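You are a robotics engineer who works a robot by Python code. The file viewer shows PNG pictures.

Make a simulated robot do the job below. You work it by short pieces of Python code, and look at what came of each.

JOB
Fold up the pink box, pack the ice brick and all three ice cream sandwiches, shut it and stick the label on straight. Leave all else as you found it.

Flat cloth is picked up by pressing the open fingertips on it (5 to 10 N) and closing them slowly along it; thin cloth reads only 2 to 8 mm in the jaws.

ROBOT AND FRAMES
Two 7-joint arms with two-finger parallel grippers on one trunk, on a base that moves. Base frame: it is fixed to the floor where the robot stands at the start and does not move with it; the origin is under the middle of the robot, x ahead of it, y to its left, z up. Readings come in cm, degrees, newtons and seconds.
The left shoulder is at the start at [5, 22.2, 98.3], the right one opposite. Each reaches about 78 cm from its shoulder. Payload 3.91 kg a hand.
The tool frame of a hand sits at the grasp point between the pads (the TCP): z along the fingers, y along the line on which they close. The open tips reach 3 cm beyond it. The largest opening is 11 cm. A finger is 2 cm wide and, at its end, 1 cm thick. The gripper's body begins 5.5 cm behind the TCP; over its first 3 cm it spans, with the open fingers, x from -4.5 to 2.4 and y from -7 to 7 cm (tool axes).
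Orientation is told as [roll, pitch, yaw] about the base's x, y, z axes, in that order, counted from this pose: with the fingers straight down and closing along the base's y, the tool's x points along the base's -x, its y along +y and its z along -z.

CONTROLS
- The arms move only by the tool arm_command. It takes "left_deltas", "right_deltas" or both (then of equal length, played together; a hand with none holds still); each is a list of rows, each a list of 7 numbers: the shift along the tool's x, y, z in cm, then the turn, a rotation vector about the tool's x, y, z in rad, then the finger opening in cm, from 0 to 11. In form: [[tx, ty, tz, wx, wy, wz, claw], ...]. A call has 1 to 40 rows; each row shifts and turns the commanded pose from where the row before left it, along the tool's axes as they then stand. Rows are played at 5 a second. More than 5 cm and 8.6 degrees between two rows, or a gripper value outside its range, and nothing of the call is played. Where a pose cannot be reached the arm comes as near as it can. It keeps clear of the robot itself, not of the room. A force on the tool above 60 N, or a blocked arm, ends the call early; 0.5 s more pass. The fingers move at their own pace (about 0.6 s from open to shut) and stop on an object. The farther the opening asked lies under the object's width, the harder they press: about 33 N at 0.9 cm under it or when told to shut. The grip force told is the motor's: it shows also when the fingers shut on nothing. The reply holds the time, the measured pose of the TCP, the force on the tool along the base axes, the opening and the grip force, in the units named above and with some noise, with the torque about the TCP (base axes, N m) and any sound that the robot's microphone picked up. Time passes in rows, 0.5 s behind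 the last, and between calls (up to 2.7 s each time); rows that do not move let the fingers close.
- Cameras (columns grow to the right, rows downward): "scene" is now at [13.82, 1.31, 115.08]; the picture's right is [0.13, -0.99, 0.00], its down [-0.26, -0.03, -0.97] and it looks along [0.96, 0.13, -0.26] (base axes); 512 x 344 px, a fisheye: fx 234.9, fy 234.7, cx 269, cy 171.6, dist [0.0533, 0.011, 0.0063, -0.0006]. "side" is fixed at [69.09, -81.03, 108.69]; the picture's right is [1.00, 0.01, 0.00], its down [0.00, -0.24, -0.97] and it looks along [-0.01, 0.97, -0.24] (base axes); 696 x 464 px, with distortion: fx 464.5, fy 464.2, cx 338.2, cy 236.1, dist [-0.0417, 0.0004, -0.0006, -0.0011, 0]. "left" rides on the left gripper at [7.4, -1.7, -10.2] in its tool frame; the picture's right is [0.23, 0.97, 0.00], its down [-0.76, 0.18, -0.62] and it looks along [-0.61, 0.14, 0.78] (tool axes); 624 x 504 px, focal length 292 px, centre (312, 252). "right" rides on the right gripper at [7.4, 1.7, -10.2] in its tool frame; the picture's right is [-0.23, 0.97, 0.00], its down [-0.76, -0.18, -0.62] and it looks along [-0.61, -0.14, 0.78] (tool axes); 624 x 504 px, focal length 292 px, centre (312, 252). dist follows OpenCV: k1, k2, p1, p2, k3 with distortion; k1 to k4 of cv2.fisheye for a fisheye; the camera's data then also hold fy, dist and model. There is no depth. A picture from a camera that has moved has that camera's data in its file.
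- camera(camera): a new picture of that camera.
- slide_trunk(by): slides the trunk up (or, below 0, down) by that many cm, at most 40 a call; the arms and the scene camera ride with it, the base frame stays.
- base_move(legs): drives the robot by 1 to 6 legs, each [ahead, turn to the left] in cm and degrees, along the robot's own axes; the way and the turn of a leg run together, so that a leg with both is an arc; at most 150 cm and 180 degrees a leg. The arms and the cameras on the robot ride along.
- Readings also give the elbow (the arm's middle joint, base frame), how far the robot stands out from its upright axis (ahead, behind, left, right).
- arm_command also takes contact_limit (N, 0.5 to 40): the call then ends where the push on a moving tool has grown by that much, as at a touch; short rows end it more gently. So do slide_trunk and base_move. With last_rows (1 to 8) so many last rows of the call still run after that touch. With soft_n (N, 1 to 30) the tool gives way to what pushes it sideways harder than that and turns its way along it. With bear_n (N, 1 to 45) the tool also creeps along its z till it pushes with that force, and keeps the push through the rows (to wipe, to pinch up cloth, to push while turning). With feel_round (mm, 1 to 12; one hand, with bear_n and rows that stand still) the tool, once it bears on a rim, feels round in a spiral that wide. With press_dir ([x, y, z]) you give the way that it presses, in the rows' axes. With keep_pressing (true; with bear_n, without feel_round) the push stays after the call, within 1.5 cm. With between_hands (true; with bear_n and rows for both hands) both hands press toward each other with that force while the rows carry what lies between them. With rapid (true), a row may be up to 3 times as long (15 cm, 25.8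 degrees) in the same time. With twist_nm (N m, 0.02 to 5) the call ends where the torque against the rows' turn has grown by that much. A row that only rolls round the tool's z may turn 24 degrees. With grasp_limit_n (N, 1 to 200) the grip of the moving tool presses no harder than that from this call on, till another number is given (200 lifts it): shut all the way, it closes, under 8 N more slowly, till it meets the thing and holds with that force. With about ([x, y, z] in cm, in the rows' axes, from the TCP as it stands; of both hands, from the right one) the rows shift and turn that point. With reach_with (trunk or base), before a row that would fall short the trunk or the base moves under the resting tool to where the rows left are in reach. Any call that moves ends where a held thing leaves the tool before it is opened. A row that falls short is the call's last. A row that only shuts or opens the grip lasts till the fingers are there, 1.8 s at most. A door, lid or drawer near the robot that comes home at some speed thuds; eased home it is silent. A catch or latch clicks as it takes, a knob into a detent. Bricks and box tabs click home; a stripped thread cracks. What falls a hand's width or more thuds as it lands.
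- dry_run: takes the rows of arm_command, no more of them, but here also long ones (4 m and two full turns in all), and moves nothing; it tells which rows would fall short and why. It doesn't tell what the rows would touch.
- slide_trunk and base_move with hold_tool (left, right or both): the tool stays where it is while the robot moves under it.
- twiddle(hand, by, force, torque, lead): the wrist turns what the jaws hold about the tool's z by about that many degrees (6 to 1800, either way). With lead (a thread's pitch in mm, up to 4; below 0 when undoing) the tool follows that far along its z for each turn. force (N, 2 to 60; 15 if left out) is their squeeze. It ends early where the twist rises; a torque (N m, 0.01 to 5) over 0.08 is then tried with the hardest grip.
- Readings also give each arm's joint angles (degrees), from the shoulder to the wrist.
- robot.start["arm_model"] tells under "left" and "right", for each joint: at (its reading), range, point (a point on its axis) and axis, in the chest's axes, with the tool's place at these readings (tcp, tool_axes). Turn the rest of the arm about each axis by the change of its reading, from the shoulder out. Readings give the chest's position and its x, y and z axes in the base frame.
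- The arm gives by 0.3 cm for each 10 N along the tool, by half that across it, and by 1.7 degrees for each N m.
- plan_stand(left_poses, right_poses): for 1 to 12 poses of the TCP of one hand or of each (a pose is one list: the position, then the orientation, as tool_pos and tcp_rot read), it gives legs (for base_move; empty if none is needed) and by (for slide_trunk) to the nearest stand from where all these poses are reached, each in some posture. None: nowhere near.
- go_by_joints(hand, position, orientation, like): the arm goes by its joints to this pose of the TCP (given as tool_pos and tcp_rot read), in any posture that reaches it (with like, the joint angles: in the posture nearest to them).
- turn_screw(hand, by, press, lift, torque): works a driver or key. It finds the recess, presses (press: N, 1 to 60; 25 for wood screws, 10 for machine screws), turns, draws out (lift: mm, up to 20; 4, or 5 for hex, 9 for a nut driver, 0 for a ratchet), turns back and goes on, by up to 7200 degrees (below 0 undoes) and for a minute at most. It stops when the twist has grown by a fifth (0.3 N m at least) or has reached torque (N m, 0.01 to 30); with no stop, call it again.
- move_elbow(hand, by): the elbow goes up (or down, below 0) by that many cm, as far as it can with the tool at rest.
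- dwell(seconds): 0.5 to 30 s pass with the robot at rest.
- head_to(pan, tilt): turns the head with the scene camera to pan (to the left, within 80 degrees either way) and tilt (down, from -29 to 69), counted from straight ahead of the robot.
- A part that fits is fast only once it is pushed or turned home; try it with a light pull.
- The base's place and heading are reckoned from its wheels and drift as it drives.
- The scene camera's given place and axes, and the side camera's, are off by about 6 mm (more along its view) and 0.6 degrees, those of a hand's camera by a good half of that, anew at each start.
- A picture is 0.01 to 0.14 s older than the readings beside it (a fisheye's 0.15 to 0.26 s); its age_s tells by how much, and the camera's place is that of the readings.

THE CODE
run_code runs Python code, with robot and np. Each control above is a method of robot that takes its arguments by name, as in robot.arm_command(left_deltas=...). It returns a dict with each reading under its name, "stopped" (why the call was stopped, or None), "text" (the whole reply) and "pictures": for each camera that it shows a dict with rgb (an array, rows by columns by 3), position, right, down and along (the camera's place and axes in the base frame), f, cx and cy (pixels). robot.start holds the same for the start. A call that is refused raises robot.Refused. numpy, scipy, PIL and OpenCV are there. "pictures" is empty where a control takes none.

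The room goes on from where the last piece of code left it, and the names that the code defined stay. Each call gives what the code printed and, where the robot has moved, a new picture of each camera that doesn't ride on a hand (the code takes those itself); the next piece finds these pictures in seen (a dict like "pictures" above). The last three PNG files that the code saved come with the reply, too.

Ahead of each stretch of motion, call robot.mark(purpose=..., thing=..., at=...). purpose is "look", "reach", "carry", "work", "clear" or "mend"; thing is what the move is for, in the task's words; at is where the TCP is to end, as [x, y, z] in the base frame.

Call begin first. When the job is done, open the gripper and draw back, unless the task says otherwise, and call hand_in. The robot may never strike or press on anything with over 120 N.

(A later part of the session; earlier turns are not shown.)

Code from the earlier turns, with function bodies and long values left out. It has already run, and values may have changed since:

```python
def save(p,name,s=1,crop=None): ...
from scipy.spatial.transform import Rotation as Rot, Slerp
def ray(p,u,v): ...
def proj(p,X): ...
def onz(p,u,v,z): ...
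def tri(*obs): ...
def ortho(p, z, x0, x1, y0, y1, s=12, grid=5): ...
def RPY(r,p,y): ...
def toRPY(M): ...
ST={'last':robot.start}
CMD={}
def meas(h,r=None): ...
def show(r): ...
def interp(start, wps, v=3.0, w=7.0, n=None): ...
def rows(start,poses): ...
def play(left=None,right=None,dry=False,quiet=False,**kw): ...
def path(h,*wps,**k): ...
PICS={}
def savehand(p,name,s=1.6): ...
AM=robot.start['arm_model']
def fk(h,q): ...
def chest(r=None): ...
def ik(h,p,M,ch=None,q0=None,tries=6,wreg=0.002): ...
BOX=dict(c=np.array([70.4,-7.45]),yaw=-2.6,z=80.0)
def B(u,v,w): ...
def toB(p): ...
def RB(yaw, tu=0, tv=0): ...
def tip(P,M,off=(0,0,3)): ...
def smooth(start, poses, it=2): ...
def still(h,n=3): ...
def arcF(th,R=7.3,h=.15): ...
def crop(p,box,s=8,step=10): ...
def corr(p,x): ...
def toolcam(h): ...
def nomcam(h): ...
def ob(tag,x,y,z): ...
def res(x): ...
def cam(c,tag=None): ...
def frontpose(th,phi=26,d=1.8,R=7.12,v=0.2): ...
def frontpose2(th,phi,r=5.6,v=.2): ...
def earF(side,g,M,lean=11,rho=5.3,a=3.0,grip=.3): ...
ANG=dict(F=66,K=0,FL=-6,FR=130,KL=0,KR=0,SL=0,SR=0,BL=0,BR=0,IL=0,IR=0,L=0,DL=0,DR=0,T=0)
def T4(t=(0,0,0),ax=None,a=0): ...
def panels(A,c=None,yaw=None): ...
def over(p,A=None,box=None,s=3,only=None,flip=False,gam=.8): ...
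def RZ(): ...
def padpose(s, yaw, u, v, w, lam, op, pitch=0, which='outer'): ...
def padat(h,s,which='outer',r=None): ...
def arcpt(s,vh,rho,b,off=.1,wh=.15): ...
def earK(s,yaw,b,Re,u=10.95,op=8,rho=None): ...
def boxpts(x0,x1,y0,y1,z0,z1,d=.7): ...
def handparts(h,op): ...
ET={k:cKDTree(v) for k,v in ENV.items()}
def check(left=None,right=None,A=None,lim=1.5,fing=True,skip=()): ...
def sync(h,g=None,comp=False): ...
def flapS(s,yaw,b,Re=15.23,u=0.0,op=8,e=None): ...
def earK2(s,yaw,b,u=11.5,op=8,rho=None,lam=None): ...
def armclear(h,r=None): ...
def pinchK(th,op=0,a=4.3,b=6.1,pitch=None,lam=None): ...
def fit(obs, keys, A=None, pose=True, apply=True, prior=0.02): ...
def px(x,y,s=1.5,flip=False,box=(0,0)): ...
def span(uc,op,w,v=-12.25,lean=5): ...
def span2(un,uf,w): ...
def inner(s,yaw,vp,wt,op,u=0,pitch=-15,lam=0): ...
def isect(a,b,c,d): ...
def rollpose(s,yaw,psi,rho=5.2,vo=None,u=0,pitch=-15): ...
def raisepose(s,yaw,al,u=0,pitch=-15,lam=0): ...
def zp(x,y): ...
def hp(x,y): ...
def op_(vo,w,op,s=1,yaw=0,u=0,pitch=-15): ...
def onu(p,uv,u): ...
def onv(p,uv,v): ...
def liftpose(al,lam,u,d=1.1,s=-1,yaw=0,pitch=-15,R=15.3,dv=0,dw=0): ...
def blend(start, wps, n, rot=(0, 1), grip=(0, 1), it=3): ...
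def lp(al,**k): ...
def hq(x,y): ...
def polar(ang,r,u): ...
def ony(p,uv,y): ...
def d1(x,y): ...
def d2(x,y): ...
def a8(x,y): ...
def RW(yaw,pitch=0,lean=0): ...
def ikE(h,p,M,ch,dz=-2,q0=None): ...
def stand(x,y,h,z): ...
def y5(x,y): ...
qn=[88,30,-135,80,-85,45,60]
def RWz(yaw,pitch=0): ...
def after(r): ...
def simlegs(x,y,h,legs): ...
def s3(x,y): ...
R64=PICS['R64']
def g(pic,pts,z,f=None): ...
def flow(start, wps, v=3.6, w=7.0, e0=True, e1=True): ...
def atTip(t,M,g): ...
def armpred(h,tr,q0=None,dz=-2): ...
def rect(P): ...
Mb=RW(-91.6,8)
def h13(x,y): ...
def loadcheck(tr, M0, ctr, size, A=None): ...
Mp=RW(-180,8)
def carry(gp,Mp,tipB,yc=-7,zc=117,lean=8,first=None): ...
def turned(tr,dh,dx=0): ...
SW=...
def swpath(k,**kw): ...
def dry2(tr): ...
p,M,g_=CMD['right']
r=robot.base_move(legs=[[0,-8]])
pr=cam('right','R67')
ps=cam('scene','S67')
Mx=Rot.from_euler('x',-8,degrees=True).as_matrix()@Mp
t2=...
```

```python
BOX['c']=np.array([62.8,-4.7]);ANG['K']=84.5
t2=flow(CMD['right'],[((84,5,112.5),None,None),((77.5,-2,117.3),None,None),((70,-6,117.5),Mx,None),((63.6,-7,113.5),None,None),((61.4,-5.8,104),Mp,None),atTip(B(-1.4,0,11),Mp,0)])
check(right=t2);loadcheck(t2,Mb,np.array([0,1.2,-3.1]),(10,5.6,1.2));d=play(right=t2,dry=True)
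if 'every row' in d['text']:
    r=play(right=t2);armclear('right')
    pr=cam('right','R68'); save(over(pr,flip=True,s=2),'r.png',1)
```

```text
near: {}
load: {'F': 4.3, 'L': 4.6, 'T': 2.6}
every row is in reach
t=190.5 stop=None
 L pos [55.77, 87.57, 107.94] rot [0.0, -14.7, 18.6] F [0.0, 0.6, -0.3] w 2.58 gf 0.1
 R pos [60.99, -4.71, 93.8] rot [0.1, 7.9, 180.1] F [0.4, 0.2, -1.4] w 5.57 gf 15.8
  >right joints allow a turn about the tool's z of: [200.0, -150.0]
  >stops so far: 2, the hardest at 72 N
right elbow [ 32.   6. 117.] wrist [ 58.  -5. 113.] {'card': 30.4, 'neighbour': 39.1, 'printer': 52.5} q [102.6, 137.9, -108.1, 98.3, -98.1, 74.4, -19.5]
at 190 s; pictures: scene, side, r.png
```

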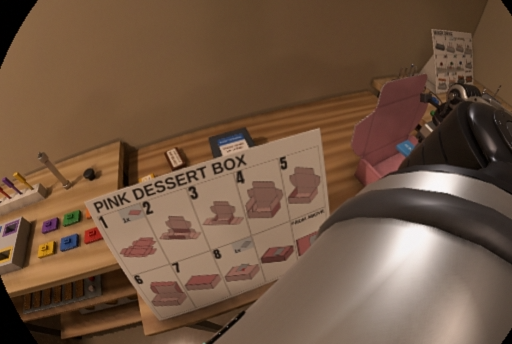

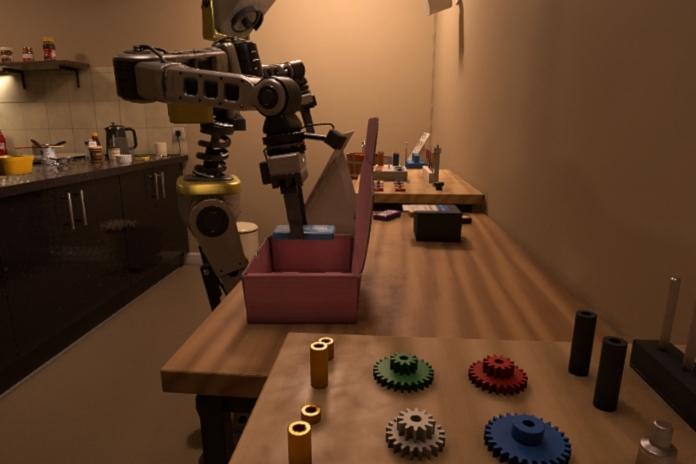

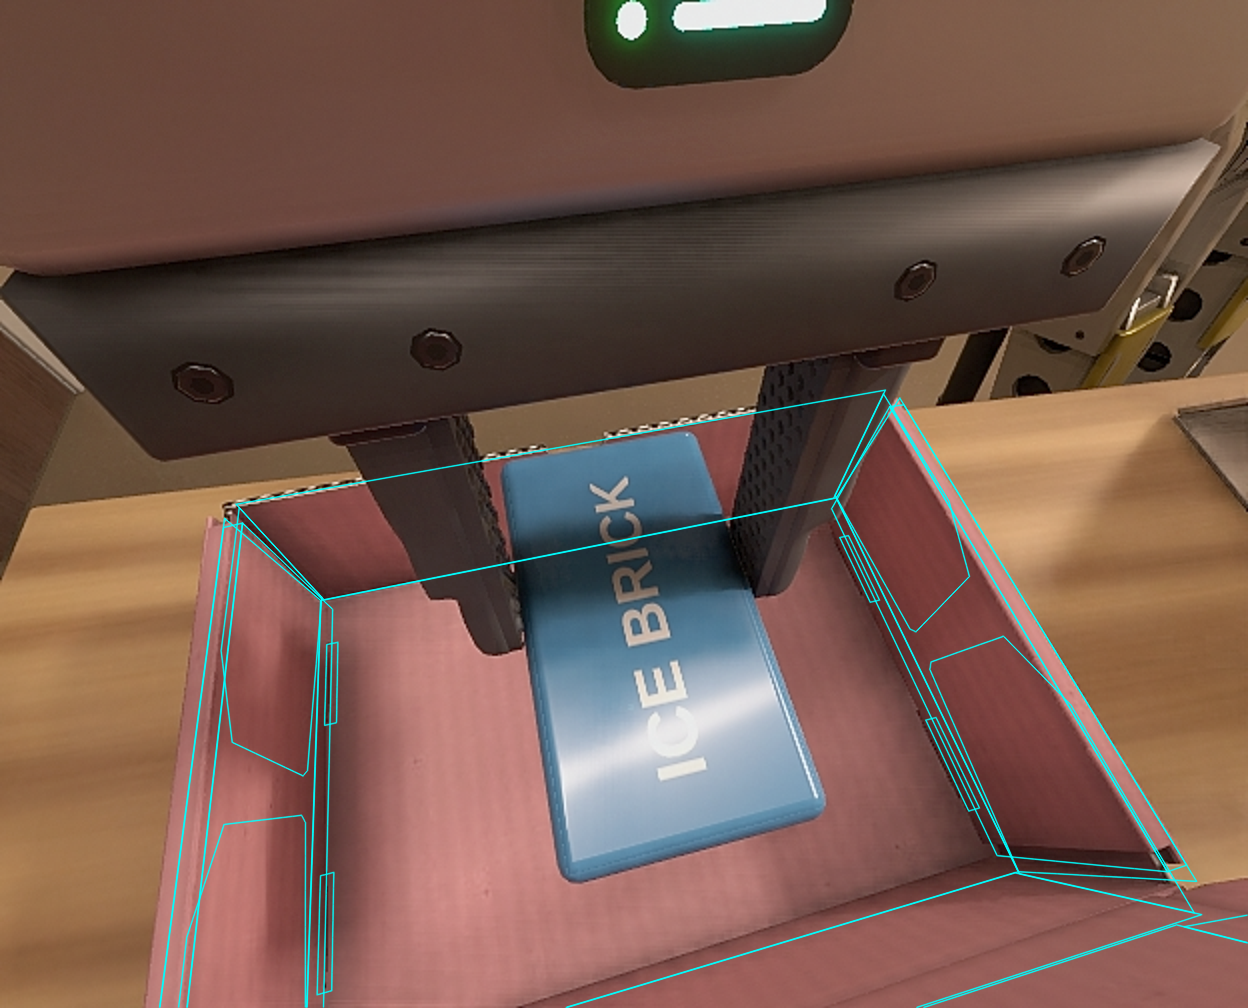

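```python
Pn=panels(ANG)
for k in('SL','SR','F','K','floor'): print(k,[toB(q).round(1).tolist() for q in Pn[k]])
fit([(pr,hp(214,520),'SR',1),(pr,hp(1172,850),'SL',1),(pr,hp(152,990),'SR',1,2),(pr,hp(1060,660),'SL',1,2),(pr,hp(925,432),'SL',1,2),(pr,hp(540,1002),'floor',1,2),(pr,hp(980,858),'floor',1,2),(pr,hp(340,596),'floor',0,3),(pr,hp(300,495),'F',1,2),(pr,hp(700,417),'F',1,2),(pr,hp(900,985),'K',1,2),(pr,hp(1140,905),'K',1,2)],['F','K'])
save(over(pr,flip=True,s=2),'r.png',1)
```

```text
SL [[8.0, 12.2, 0.2], [8.0, 12.2, 7.6], [-8.0, 12.2, 7.6], [-8.0, 12.2, 0.2]]
SR [[-8.0, -12.2, 0.2], [-8.0, -12.2, 7.6], [8.0, -12.2, 7.6], [8.0, -12.2, 0.2]]
F [[-8.0, 12.1, 0.2], [-8.7, 12.1, 7.3], [-8.7, -12.1, 7.3], [-8.0, -12.1, 0.2]]
K [[8.0, -12.1, 0.2], [8.7, -12.1, 7.3], [8.7, 12.1, 7.3], [8.0, 12.1, 0.2]]
floor [[-8.0, -12.2, 0.2], [8.0, -12.2, 0.2], [8.0, 12.2, 0.2], [-8.0, 12.2, 0.2]]
fit [62.38 -4.93  1.33 86.57 83.7 ] res [ 0.8  1.2 -1.8  0.1  1.4  1.4  4.8 -0.3 -0.2  0.9 -0.   0.  -0.6  0.7]
at 190 s; pictures: r.png
```

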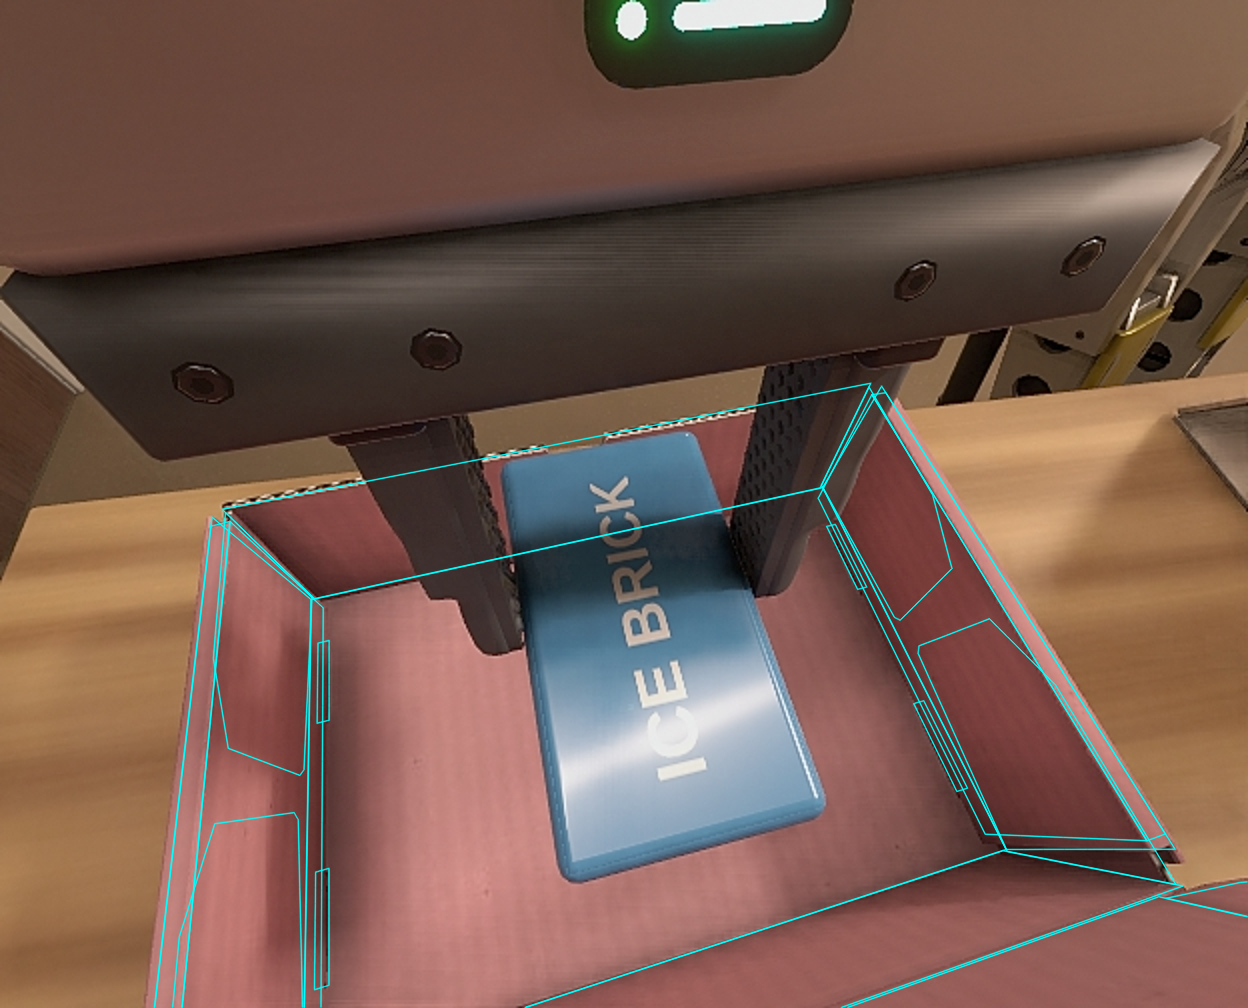

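```python
BOX['c']=np.array([62.45,-4.9]);BOX['yaw']=1.0
Mp=RW(-179,8)
t=flow(CMD['right'],[atTip(B(-1.0,0,5),Mp,0),atTip(B(-1.0,0,1.9),Mp,0)],v=3)
check(right=t)
r=play(right=t,quiet=True);print(r['right_force'],r['right_tool_pos'])
r=play(right=path('right',atTip(B(-1.0,0,.55),Mp,0)+(3,)),contact_limit=2.5)
print(toB(meas('right')[0]+3*meas('right')[1][:,2]))
```

```text
near: {}
[-0.2, -0.5, -0.6] [60.84, -5.06, 84.8]
t=193.2 stop=stopped in row 3 (right hand): the force on the tool changed by as much as was asked; the commanded pose now lies on the row's line, as far along as the tool got
 L pos [55.74, 87.59, 107.92] rot [0.0, -14.7, 18.6] F [-0.3, 0.0, 0.2] w 2.58 gf 0.1
 R pos [61.02, -5.01, 83.87] rot [0.0, 7.7, -179.0] F [0.2, -0.6, -1.2] w 5.57 gf 15.8
  >right joints allow a turn about the tool's z of: [200.0, -150.0]
  >stops so far: 2, the hardest at 72 N
  >stopped in row 3 (right hand): the force on the tool changed by as much as was asked; the commanded pose now lies on the row's line, as far along as the tool got
[-1.03 -0.09  0.9 ]
at 193 s; pictures: scene, side
```

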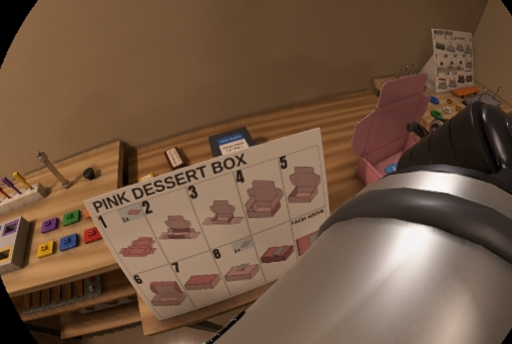

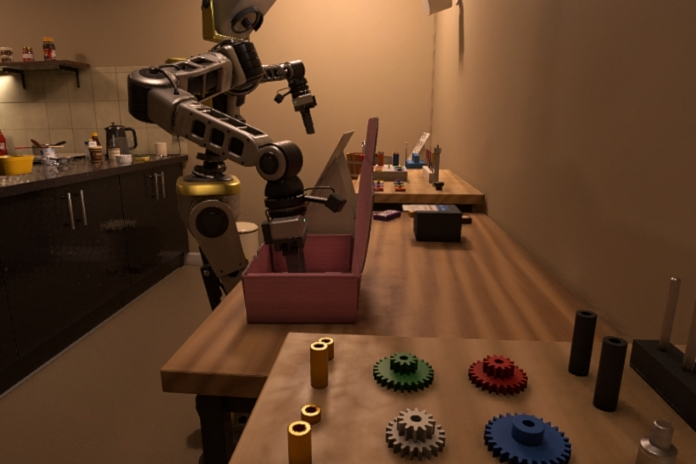

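```python
def fetch(goal,op0,via=((87,25,104),(86.5,46,98))):
    p,M,_=CMD['right'];Mx=Rot.from_euler('x',-8,degrees=True).as_matrix()@M
    o=[(p,M,op0),(p+[0,0,.6],M,op0)]
    return o+flow(o[-1],[(p+[0,0,10],M,op0),((p[0]+.3,min(p[1],(p[1]-6)/2),103),M,None),((p[0]+3,min(p[1],-5.5),112),None,None),((70.5,-4,115.5),Mx,None),((79,5,113),None,None)]+[(v,None,None) for v in via]+[goal],v=4.2,e0=False)
Mpu=RW(-124,0)
t=fetch(atTip((81.3,59.8,89),Mpu,8),7.2)
check(right=t);armpred('right',t);print(len(t))
gp=atTip((80.7,60,80.5),Mpu,6.5)
print(ikE('right',gp[0],gp[1],chest(),-2,q0=qn),ikE('right',gp[0],gp[1],chest(),-5,q0=qn))
d=play(right=t+[gp],dry=True)
```

```text
near: {'right fing-T': (1.4, 11)}
arm: ik err 0.0, card 10.8, lid 14.1 q end [  87.   22. -107.   83.  -90.   72.   23.]
30
(np.float64(0.0), array([  89.,   12., -129.,   75.,  -79.,   52.,   22.]), array([ 74.,  38., 120.]), 8.1) (np.float64(0.0), array([  82.,   16., -117.,   75.,  -90.,   60.,   23.]), array([ 74.,  36., 117.]), 7.8)
every row is in reach
at 193 s; pictures: scene, side
```

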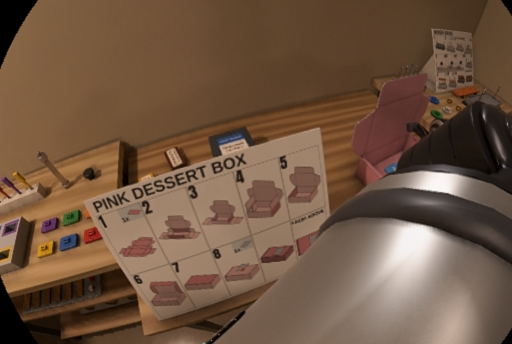

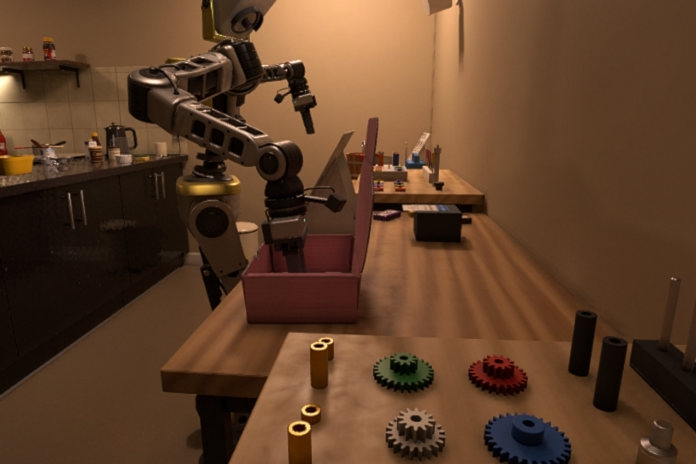

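```python
def fetch(goal,op0,via=((87,25,104),(86.5,46,98))):
    p,M,_=CMD['right'];Mx=Rot.from_euler('x',-8,degrees=True).as_matrix()@M
    o=[(p,M,op0),(p+[0,0,.6],M,op0)]
    return o+flow(o[-1],[(p+[0,0,10],M,op0),((p[0]+.3,min(p[1],(p[1]-6)/2),103),M,None),((p[0]+3,min(p[1],-5.5),112.5),None,None),((70.5,-4,116.5),Mx,None),((79,4.5,114.5),None,None)]+[(v,None,None) for v in via]+[goal],v=4.2,e0=False)
t=fetch(atTip((81.3,59.8,89),Mpu,8),7.2)
check(right=t)
d=play(right=t,dry=True)
if 'every row' in d['text']:
    robot.mark(purpose='reach',thing='ice cream sandwich (purple)',at=gp[0].round(1).tolist())
    k=[i for i,q in enumerate(t) if q[0][1]>42][0]
    r=play(right=t[:k+1]);armclear('right');rest=t[k+1:]
    pr=cam('right','R69'); savehand(pr,'r.png',1.5)
```

```text
near: {}
every row is in reach
t=198.9 stop=None
 L pos [55.76, 87.58, 107.93] rot [0.0, -14.7, 18.6] F [-0.3, 0.3, -0.4] w 2.58 gf 0.0
 R pos [86.45, 42.76, 99.35] rot [3.0, 1.5, -138.3] F [0.7, 0.2, -0.4] w 7.84 gf 0.0
  >right joints allow a turn about the tool's z of: [160.0, -190.0]
  >stops so far: 2, the hardest at 72 N
right elbow [ 70.  19. 115.] wrist [ 85.  43. 118.] {'card': 10.3, 'neighbour': 60.4, 'printer': 30.5} q [69.1, 49.5, -68.2, 95.7, -106.2, 96.5, 19.1]
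at 199 s; pictures: scene, side, r.png
```

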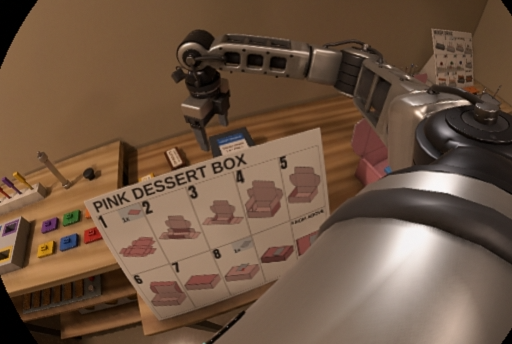

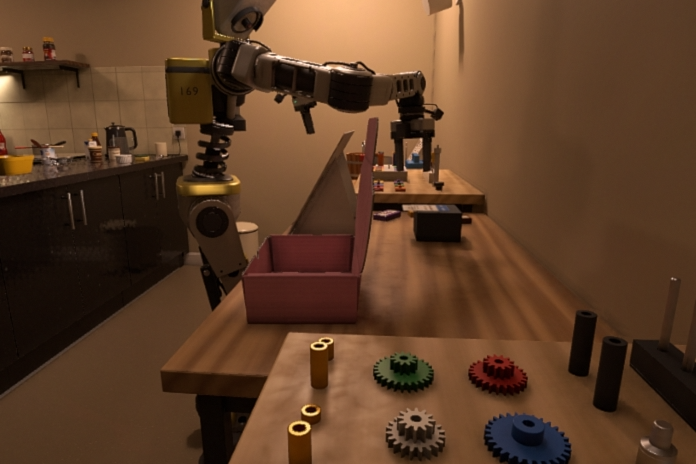

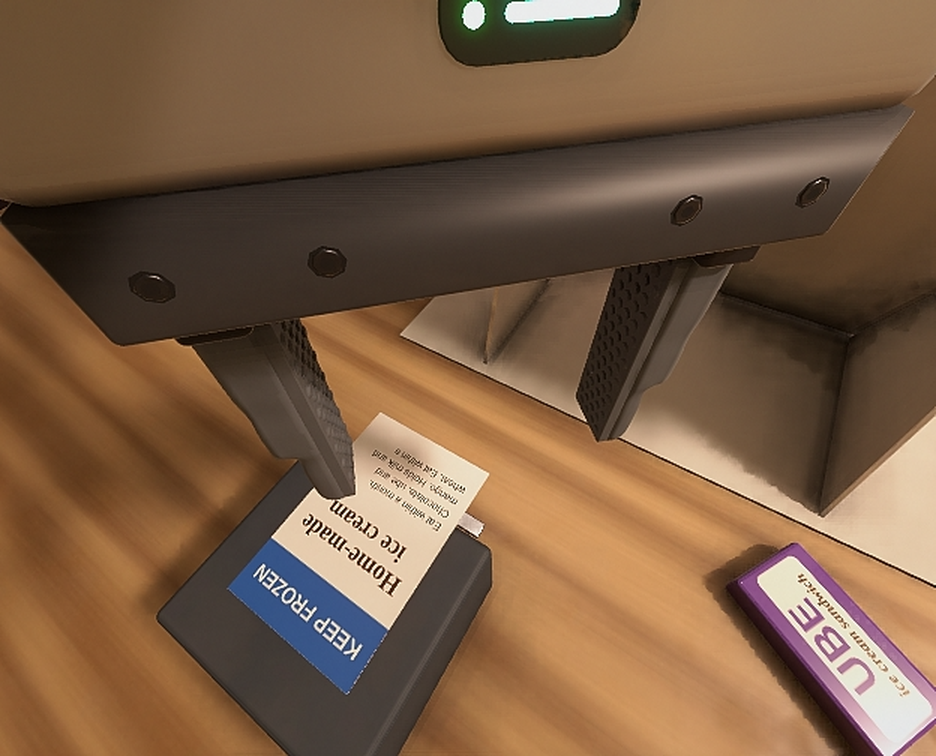

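```python
def minnorm(h,tr,q=None,ch=None,verbose=True):
    c,A=ch or chest();q=np.array(ST['last'][h+'_joint angles'] if q is None else q,float);rg=np.array(AM[h]['range']);out=[]
    for p,M,_ in tr:
        pl=A.T@(p-c);Ml=A.T@M
        for it in range(6):
            a,B_,pts=fk(h,q);e=np.r_[pl-a,Rot.from_matrix(Ml@B_.T).as_rotvec()*20]
            J=np.zeros((6,7))
            for i in range(7):
                q2=q.copy();q2[i]+=.01;a2,B2,_=fk(h,q2);J[:,i]=np.r_[a2-a,Rot.from_matrix(B2@B_.T).as_rotvec()*20]/.01
            q=np.clip(q+J.T@np.linalg.solve(J@J.T+1e-4*np.eye(6),e),rg[:,0]+2,rg[:,1]-2)
        pts=fk(h,q)[2]@A.T+c
        seg=np.concatenate([np.linspace(pts[1],pts[3],15),np.linspace(pts[3],pts[4],5),np.linspace(pts[4],pts[5],12)])
        out.append((q.round(0),pts[3].round(0),round(float(ET['card'].query(seg)[0].min()),1)))
    if verbose: print('min card',min(o[2] for o in out),'end',*out[-1])
    return out
# test the predictor on the move just made
o=minnorm('right',t[:k+1],q=[96,128,-128,86,-85,46,-25])
o=minnorm('right',rest+interp(rest[-1],[gp]))
print([x[1:] for x in o])
R69=PICS['R69']
print('purple',tri((R69,*hq(738,579)),(R64,*hp(478,950))),g(R69,[(738,579),(797,544),(936,680),(880,755)],81.7,hq).tolist())
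print('label',tri((R69,*hq(381,413)),(R64,*hp(501,574))),tri((R69,*hq(489,474)),(R64,*hp(468,680))),tri((R69,*hq(348,692)),(R64,*hp(302,652))))
print('plate',g(R69,[(402,335),(936,587),(823,515),(487,364)],80.2,hq).tolist())
```

```text
min card 6.7 end [  57.   45.  -50.   95. -116.  106.   15.] [ 69.  21. 111.] 6.7
min card 1.0 end [  59.   19.  -80.   75. -118.   82.   17.] [ 71.  33. 108.] 1.0
[(array([ 71.,  22., 114.]), 9.0), (array([ 72.,  25., 114.]), 7.6), (array([ 72.,  28., 113.]), 6.3), (array([ 72.,  30., 112.]), 5.5), (array([ 72.,  32., 111.]), 5.0), (array([ 72.,  32., 111.]), 4.7), (array([ 72.,  33., 110.]), 3.5), (array([ 71.,  33., 109.]), 2.2), (array([ 71.,  33., 108.]), 1.0)]
purple (array([81.09, 55.99, 81.86]), [0.19, 0.19]) [[81.0, 55.9, 81.7], [77.4, 58.5, 81.7], [81.4, 65.0, 81.7], [85.9, 62.7, 81.7]]
label (array([83.47, 34.22, 87.55]), [0.11, 0.11]) (array([84.01, 41.73, 87.52]), [0.12, 0.12]) (array([95.23, 41.04, 87.64]), [0.2, 0.2])
plate [[72.7, 26.8, 80.2], [75.6, 66.3, 80.2], [73.9, 60.4, 80.2], [72.3, 35.3, 80.2]]
at 199 s; pictures: none, as the robot has not moved
```

```python
r=robot.move_elbow(hand='right',by=11);ST['last']=r;show(r);armclear('right')
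Mpu=RW(-123,0)
pre=atTip((81.2,59.8,88),Mpu,7.5);gp=atTip((80.9,59.9,80.5),Mpu,6.5)
t=flow(CMD['right'],[((84,53,95.5),None,None),pre])
o=minnorm('right',t+interp(t[-1],[gp]));print([x[1:] for x in o])
check(right=t+interp(t[-1],[gp]),lim=3)
```

```text
t=200.6 stop=None
 L pos [55.76, 87.58, 107.96] rot [0.0, -14.7, 18.6] F [-0.3, -0.1, -1.1] w 2.58 gf 0.1
 R pos [86.37, 42.61, 99.48] rot [3.0, 1.5, -138.4] F [-0.8, -0.2, 0.8] w 7.84 gf 0.1
  >stops so far: 2, the hardest at 72 N
right elbow [ 71.  20. 126.] wrist [ 85.  43. 118.] {'card': 17.3, 'neighbour': 66.1, 'printer': 30.9} q [104.1, 48.7, -115.9, 95.8, -85.5, 73.8, 21.5]
min card 7.8 end [  82.   16. -117.   74.  -90.   60.   21.] [ 74.  36. 117.] 7.8
[(array([ 71.,  20., 126.]), 17.6), (array([ 71.,  21., 126.]), 17.4), (array([ 72.,  23., 125.]), 16.8), (array([ 73.,  26., 125.]), 15.8), (array([ 74.,  28., 124.]), 14.5), (array([ 74.,  30., 123.]), 13.0), (array([ 74.,  32., 122.]), 11.6), (array([ 74.,  34., 122.]), 10.7), (array([ 74.,  34., 121.]), 10.3), (array([ 74.,  35., 120.]), 9.4), (array([ 74.,  35., 118.]), 8.6), (array([ 74.,  36., 117.]), 7.8)]
near: {'right fing-card': (1.9, 11)}
at 201 s; pictures: scene, side
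```

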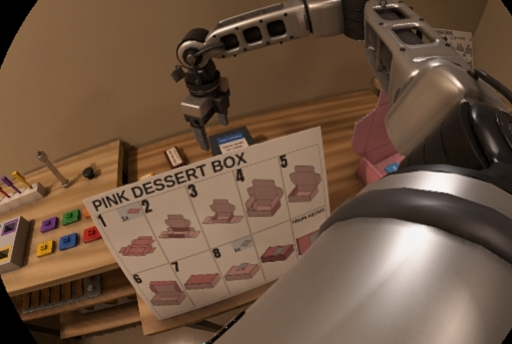

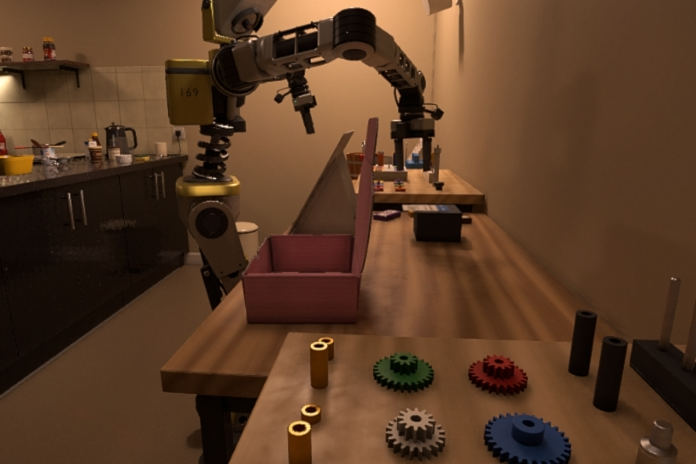

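```python
r=play(right=t);armclear('right')
o=minnorm('right',interp(t[-1],[gp]))
pr=cam('right','R70'); savehand(pr,'r.png',2)
```

```text
t=203.0 stop=None
 L pos [55.76, 87.59, 107.96] rot [0.0, -14.8, 18.6] F [0.2, 0.0, 0.7] w 2.58 gf 0.0
 R pos [81.09, 59.96, 91.15] rot [0.0, 0.3, -123.2] F [0.4, -0.2, -0.2] w 7.46 gf 0.1
  >right joints allow a turn about the tool's z of: [150.0, -190.0]
  >stops so far: 2, the hardest at 72 N
right elbow [ 74.  34. 122.] wrist [ 81.  60. 110.] {'card': 10.2, 'neighbour': 76.5, 'printer': 28.5} q [91.1, 19.8, -114.4, 82.2, -85.4, 66.1, 22.6]
min card 7.9 end [  82.   16. -118.   74.  -89.   59.   21.] [ 74.  36. 117.] 7.9
at 203 s; pictures: scene, side, r.png
```

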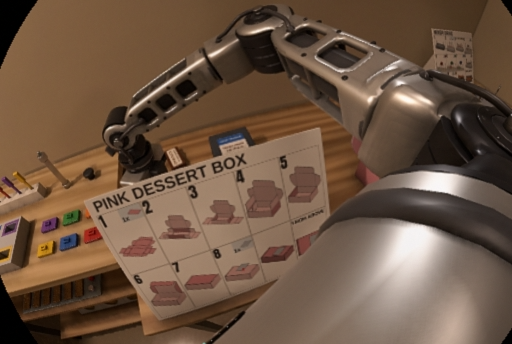

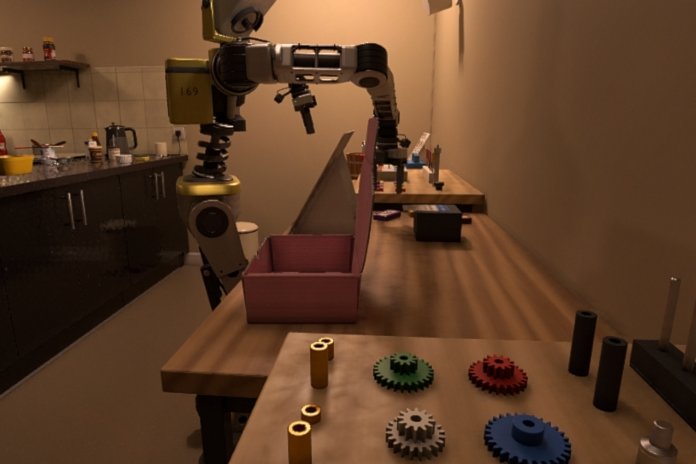

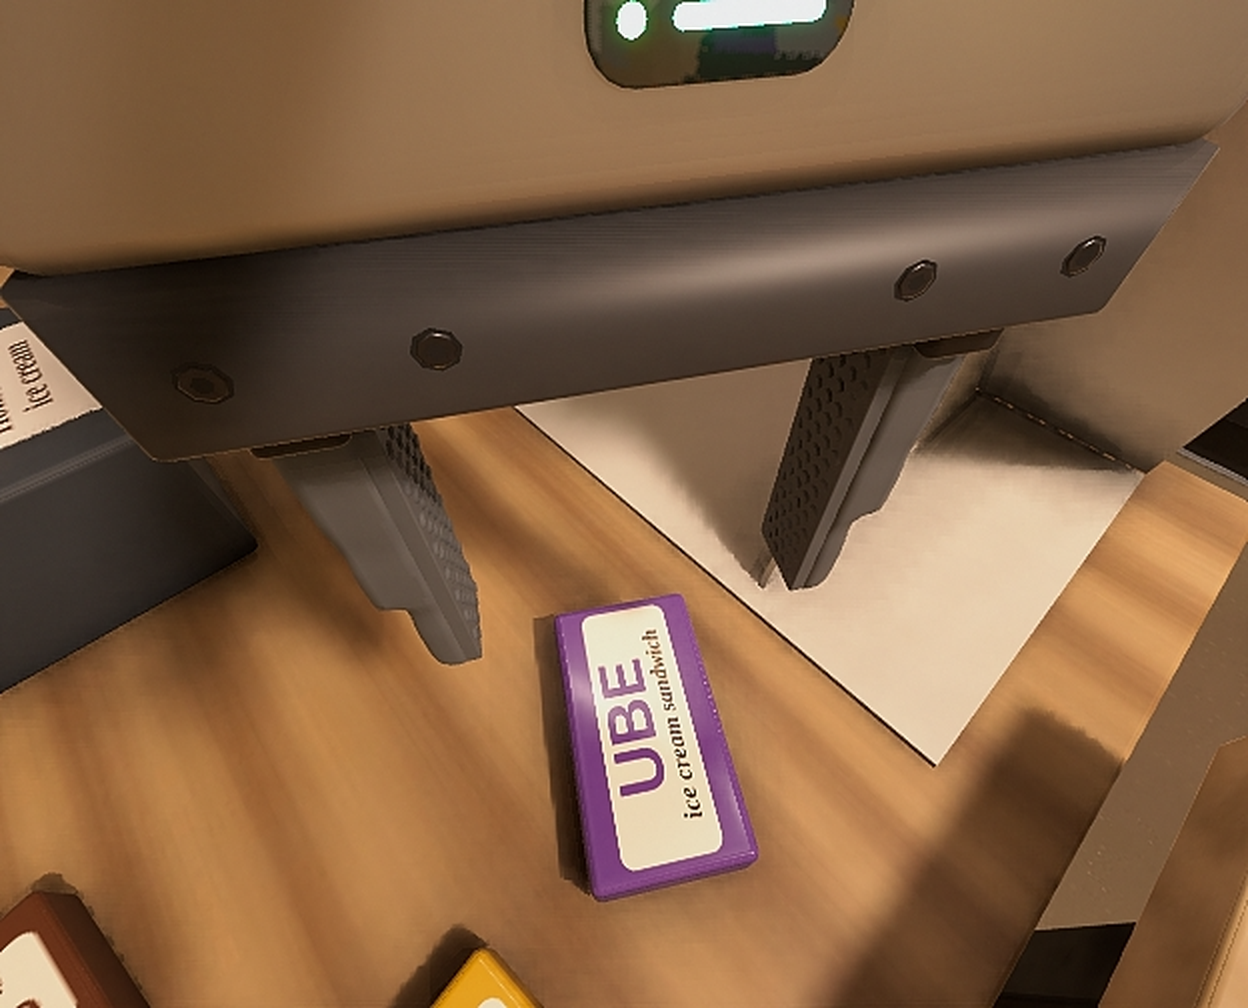

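```python
R70=PICS['R70']
print(tri((R70,*hp(555,615)),(R69,*hq(738,579))),tri((R70,*hp(683,594)),(R69,*hq(797,544))))
cp,ap=rect([onz(R70,*hp(*q),81.75) for q in[(555,615),(683,593),(759,855),(597,893)]])
print('yellow',g(R70,[(482,947),(430,1005),(541,1005)],81.75).tolist(),'brown',g(R70,[(38,890),(0,918),(68,1005)],81.75).tolist())
ap=ap%180;Mpu=RW(ap-180,0);dv=np.array([np.cos(np.radians(ap)),np.sin(np.radians(ap))])
gp=atTip((*(cp-1.1*dv),80.35),Mpu,6.3);print(gp[0])
t=flow(CMD['right'],[gp],v=2.5)
r=play(right=t,quiet=True);print(r['right_force'],r['right_tool_pos']);armclear('right')
r=play(right=[(gp[0],Mpu,0.)]*2,grasp_limit_n=11)
pr=cam('right','R71'); savehand(pr,'r.png',1.3)
```

```text
(array([81.1 , 55.87, 81.67]), [0.13, 0.13]) (array([77.14, 58.68, 81.33]), [0.03, 0.03])
centre [81.76 60.97] size [8.77 4.81] long dir 55.3
yellow [[89.2, 61.9, 81.8], [90.8, 61.9, 81.8], [88.9, 63.9, 81.8]] brown [[97.1, 51.8, 81.8], [98.0, 51.8, 81.8], [97.3, 55.2, 81.8]]
[81.14 60.07 83.35]
[-0.4, -0.3, 0.1] [81.09, 60.29, 83.61]
right elbow [ 74.  36. 117.] wrist [ 81.  60. 103.] {'card': 7.0, 'neighbour': 76.4, 'printer': 23.1} q [82.0, 15.4, -117.0, 73.3, -89.8, 60.1, 22.9]
t=206.4 stop=None
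 L pos [55.76, 87.58, 107.93] rot [0.0, -14.7, 18.6] F [-0.1, 0.1, -0.3] w 2.58 gf 0.0
 R pos [81.09, 60.29, 83.61] rot [0.5, 0.0, -124.9] F [0.2, 0.5, -0.5] w 4.97 gf 9.2
  >right joints allow a turn about the tool's z of: [150.0, -190.0]
  >stops so far: 2, the hardest at 72 N
at 206 s; pictures: scene, side, r.png
```

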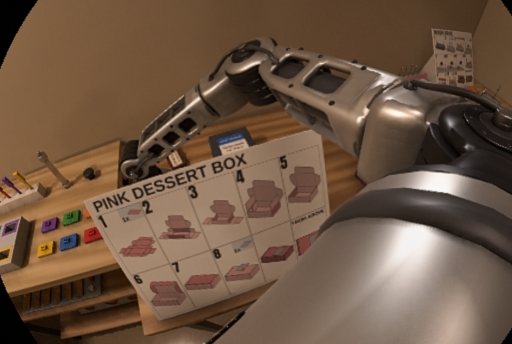

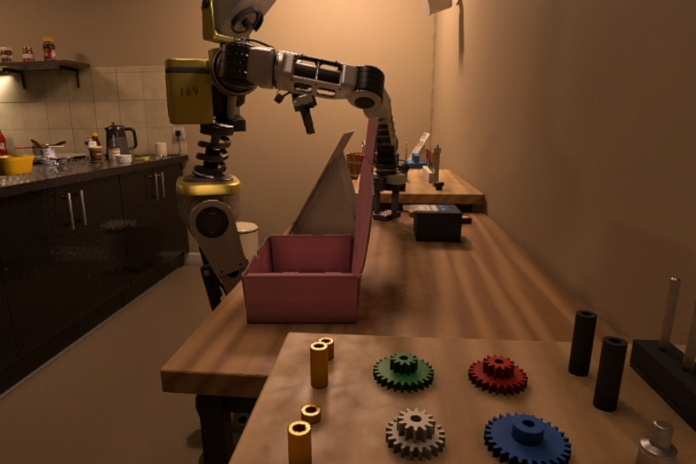

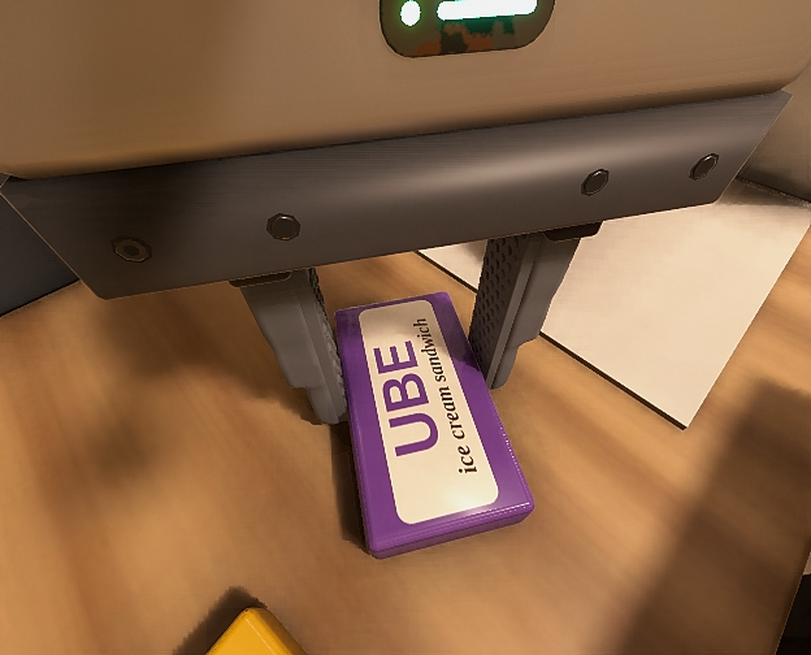

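```python
def carry2(Mq,tipB,first):
    p,M,g_=CMD['right'];Mx=Rot.from_euler('x',-8,degrees=True).as_matrix()@Mq
    end=atTip(B(*tipB),Mq,g_);e=end[0]
    return flow(CMD['right'],[(p+[0,0,6],M,None)]+[(v,None,None) for v in first]+[((84,6,112.5),None,None),((77.5,-1,117.3),None,None),((70,-5.5,117.5),Mx,None),((63.3,min(-6,e[1]),113.5),None,None),((e[0]+.2,min((e[1]-6)/2,e[1]),104),Mq,None),end],v=4.0)
Mq=RW(-179,0)
t=carry2(Mq,(-1.8,6.55,10.5),[(85,51,96),(88,26,103)])
fin=atTip(B(-1.7,6.55,.88),Mq,0)
check(right=t+[fin]);loadcheck(t+[fin],Mpu,np.array([*(0.9*dv),-2.8]),(9,5,1.6));o=minnorm('right',t);print(len(t))
d=play(right=t+[fin],dry=True)
if 'every row' in d['text'] and min(x[2] for x in o)>6.5:
    robot.mark(purpose='carry',thing='ice cream sandwich (purple)',at=fin[0].round(1).tolist())
    r=play(right=t);armclear('right')
    pr=cam('right','R72'); save(over(pr,flip=True,s=1.6),'r.png',1)
```

```text
near: {'right cam-L': (0.4, 32)}
load: {'F': 2.7, 'K': 4.3, 'T': 3.3, 'IL': 2.6, 'card': 2.6}
min card 8.2 end [ 109.  139. -111.  110. -106.   87.   -8.] [ 32.   7. 115.] 28.4
32
every row is in reach
t=214.1 stop=None
 L pos [55.76, 87.59, 107.94] rot [0.0, -14.7, 18.6] F [-0.9, -0.4, 0.3] w 2.58 gf 0.0
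 R pos [60.46, 1.71, 93.43] rot [-0.2, 0.1, -179.0] F [0.2, 0.9, 0.3] w 4.92 gf 9.2
  >right joints allow a turn about the tool's z of: [180.0, -160.0]
  >stops so far: 2, the hardest at 72 N
right elbow [ 34.   5. 125.] wrist [ 60.   2. 112.] {'card': 28.4, 'neighbour': 43.9, 'printer': 47.1} q [79.7, 132.1, -106.1, 111.0, -91.9, 65.2, -4.4]
at 214 s; pictures: scene, side, r.png
```

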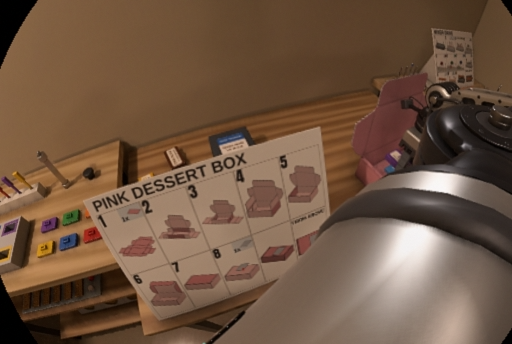

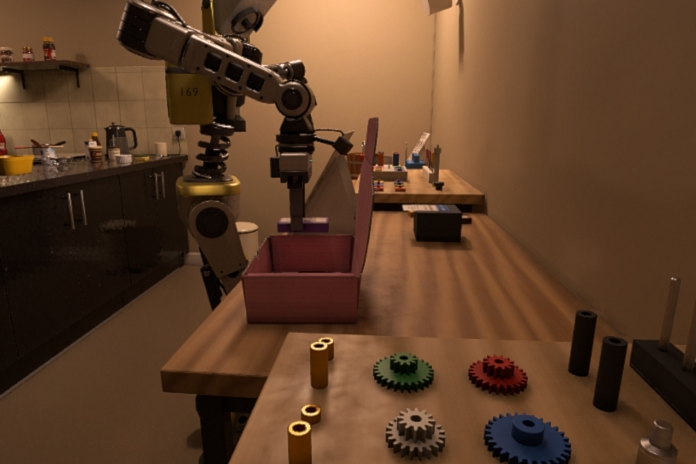

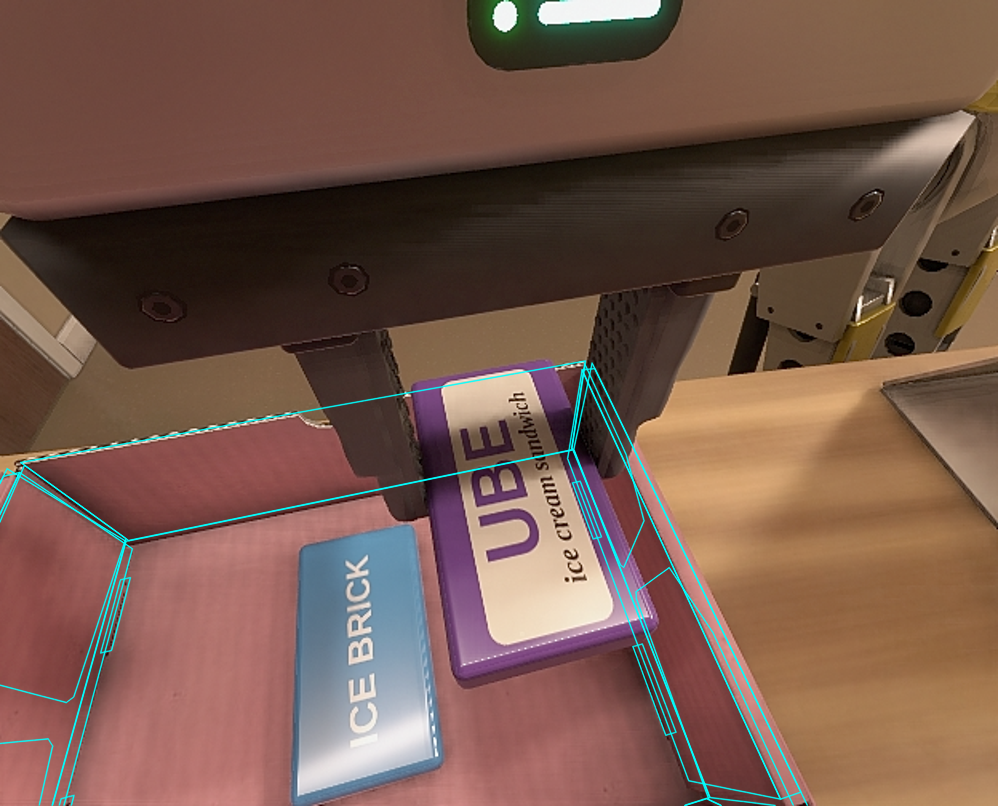

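```python
def h16(x,y): return px(x,y,1.6,True)
print([toB(onz(pr,*h16(*q),81.35)).round(2).tolist() for q in[(299,545),(414,524),(444,764),(291,803)]])
t=flow(CMD['right'],[atTip(B(-2.0,6.55,5),Mq,0),atTip(B(-2.0,6.55,2.2),Mq,0)],v=3)
check(right=t,lim=1)
r=play(right=t,quiet=True);print(r['right_force'],toB(meas('right')[0]+3*meas('right')[1][:,2]))
r=play(right=path('right',atTip(B(-2.0,6.55,.5),Mq,0)+(4,)),contact_limit=2.5)
print(toB(meas('right')[0]+3*meas('right')[1][:,2]))
pr=cam('right','R73'); savehand(pr,'r.png',1.5)
```

```text
[[-5.21, -3.0, 1.35], [-5.01, 2.61, 1.35], [4.77, 2.63, 1.35], [4.64, -2.92, 1.35]]
near: {'right cam-L': (0.9, 5)}
[-0.4, -0.2, -0.1] [-2.03  6.74  2.15]
t=217.1 stop=stopped in row 4 (right hand): the force on the tool changed by as much as was asked; the commanded pose now lies on the row's line, as far along as the tool got
 L pos [55.75, 87.59, 107.92] rot [0.0, -14.7, 18.6] F [-0.2, 0.0, -0.2] w 2.58 gf 0.0
 R pos [60.38, 1.57, 83.99] rot [-0.1, 0.1, -179.0] F [-0.3, -0.9, 0.2] w 4.92 gf 9.4
  >right joints allow a turn about the tool's z of: [180.0, -170.0]
  >stops so far: 2, the hardest at 72 N
  >stopped in row 4 (right hand): the force on the tool changed by as much as was asked; the commanded pose now lies on the row's line, as far along as the tool got
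[-1.95  6.51  0.99]
at 217 s; pictures: scene, side, r.png
```

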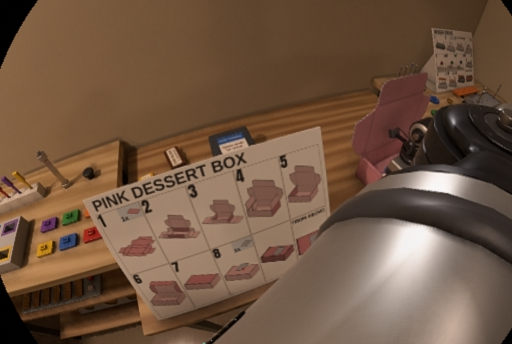

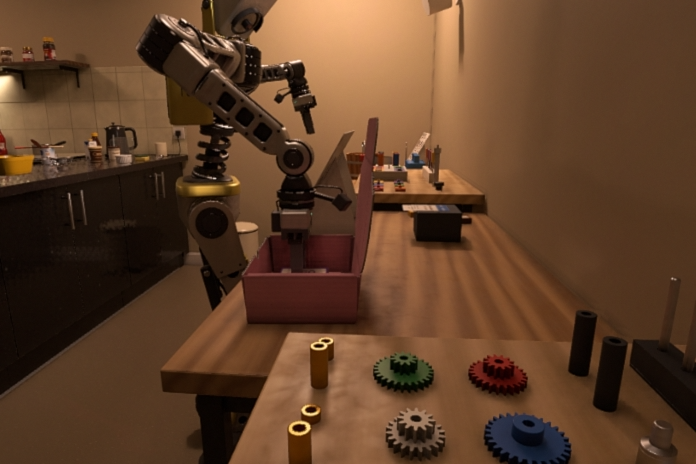

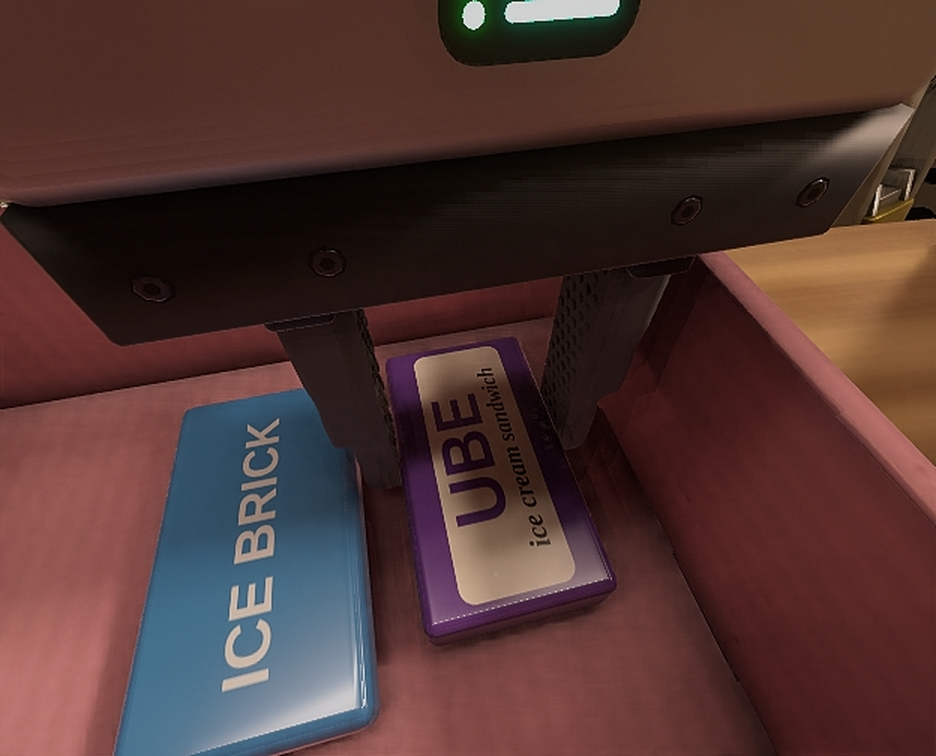

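```python
R71=PICS['R71']
print(tri((R70,*hp(482,947)),(R71,*h13(249,607))), g(R71,[(249,607),(205,653),(298,653)],81.6,h13).tolist())
ch=chest();print(ch[0])
for nm,tp,yaw in[('yellow',(92.9,64.3,80.6),-182),('brown',(100.3,54.9,80.7),-173.5)]:
    for pit in(10,16,22,30):
        q=atTip(tp,RW(yaw,pit),0)
        print(nm,pit,*ikE('right',q[0],q[1],ch,4,q0=qn),'|',*ikE('right',q[0],q[1],ch,-5,q0=qn)[2:])
```

```text
(array([89.25, 61.85, 81.48]), [0.05, 0.05]) [[89.3, 61.9, 81.6], [90.5, 61.9, 81.6], [89.0, 63.6, 81.6]]
[ 32.69  52.73 121.77]
yellow 10 0.0 [  81.   -8. -145.   27.  -52.   53.   52.] [ 70.  47. 116.] 7.6 | [ 70.  47. 115.] 7.6
yellow 16 0.0 [  85.   -6. -145.   40.  -64.   46.   66.] [ 71.  46. 118.] 8.8 | [ 71.  46. 117.] 8.4
yellow 22 0.0 [  87.   -5. -145.   48.  -78.   42.   80.] [ 71.  46. 119.] 8.3 | [ 72.  44. 117.] 8.0
yellow 30 0.0 [  88.   -5. -145.   55.  -97.   42.   99.] [ 71.  46. 119.] 6.9 | [ 72.  44. 117.] 6.8
brown 10 0.6 [  73.   -0. -127.    9.  -59.   58.   21.] [ 71.  44. 112.] 5.2 | [ 71.  44. 112.] 5.1
brown 16 0.0 [  82.    4. -145.   30.  -52.   44.   33.] [ 72.  41. 116.] 9.1 | [ 72.  41. 116.] 9.0
brown 22 0.0 [  85.    7. -145.   43.  -67.   35.   49.] [ 73.  40. 118.] 10.7 | [ 73.  39. 117.] 10.0
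brown 30 0.0 [  87.   10. -145.   54.  -93.   29.   75.] [ 74.  39. 119.] 10.9 | [ 74.  36. 117.] 9.7
at 217 s; pictures: none, as the robot has not moved
```

```python
My=RW(-182,19)
gy=atTip((93.7,64.3,80.6),My,6.3)
t=fetch(atTip((93.2,63.8,88),My,7.5),5.5,via=((88,24,105),(90,45,99)))
check(right=t,lim=1)
d=play(right=t+[gy],dry=True)
if 'every row' in d['text']:
    robot.mark(purpose='reach',thing='ice cream sandwich (yellow)',at=gy[0].round(1).tolist())
    k=[i for i,q in enumerate(t) if q[0][1]>36][0]
    r=play(right=t[:k+1]);armclear('right');rest=t[k+1:]
    o=minnorm('right',rest+interp(rest[-1],[gy]));print([x[1:] for x in o])
```

```text
near: {'right fing-BL': (0.8, 1), 'right fing-IL': (0.7, 0), 'right cam-L': (0.7, 0)}
every row is in reach
t=222.6 stop=None
 L pos [55.72, 87.57, 108.02] rot [0.0, -14.7, 18.6] F [0.4, -0.5, -0.6] w 2.58 gf 0.1
 R pos [89.17, 38.83, 100.8] rot [3.1, 12.6, 179.5] F [0.6, -0.5, -1.2] w 6.97 gf 0.0
  >right joints allow a turn about the tool's z of: [130.0, -230.0]
  >stops so far: 2, the hardest at 72 N
right elbow [ 68.  18. 112.] wrist [ 85.  40. 119.] {'card': 8.8, 'neighbour': 57.6, 'printer': 30.3} q [57.0, 50.6, -49.6, 98.6, -121.1, 101.1, 54.3]
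min card 0.7 end [  59.    0.  -66.   40. -144.   70.   60.] [ 69.  43. 107.] 0.7
[(array([ 69.,  21., 111.]), 6.9), (array([ 70.,  24., 110.]), 4.9), (array([ 71.,  27., 110.]), 3.2), (array([ 71.,  30., 109.]), 2.7), (array([ 71.,  33., 109.]), 2.4), (array([ 71.,  37., 109.]), 2.3), (array([ 71.,  39., 109.]), 2.3), (array([ 70.,  40., 109.]), 2.4), (array([ 70.,  40., 108.]), 1.5), (array([ 69.,  41., 108.]), 0.8), (array([ 69.,  43., 107.]), 0.7)]
at 223 s; pictures: scene, side
```

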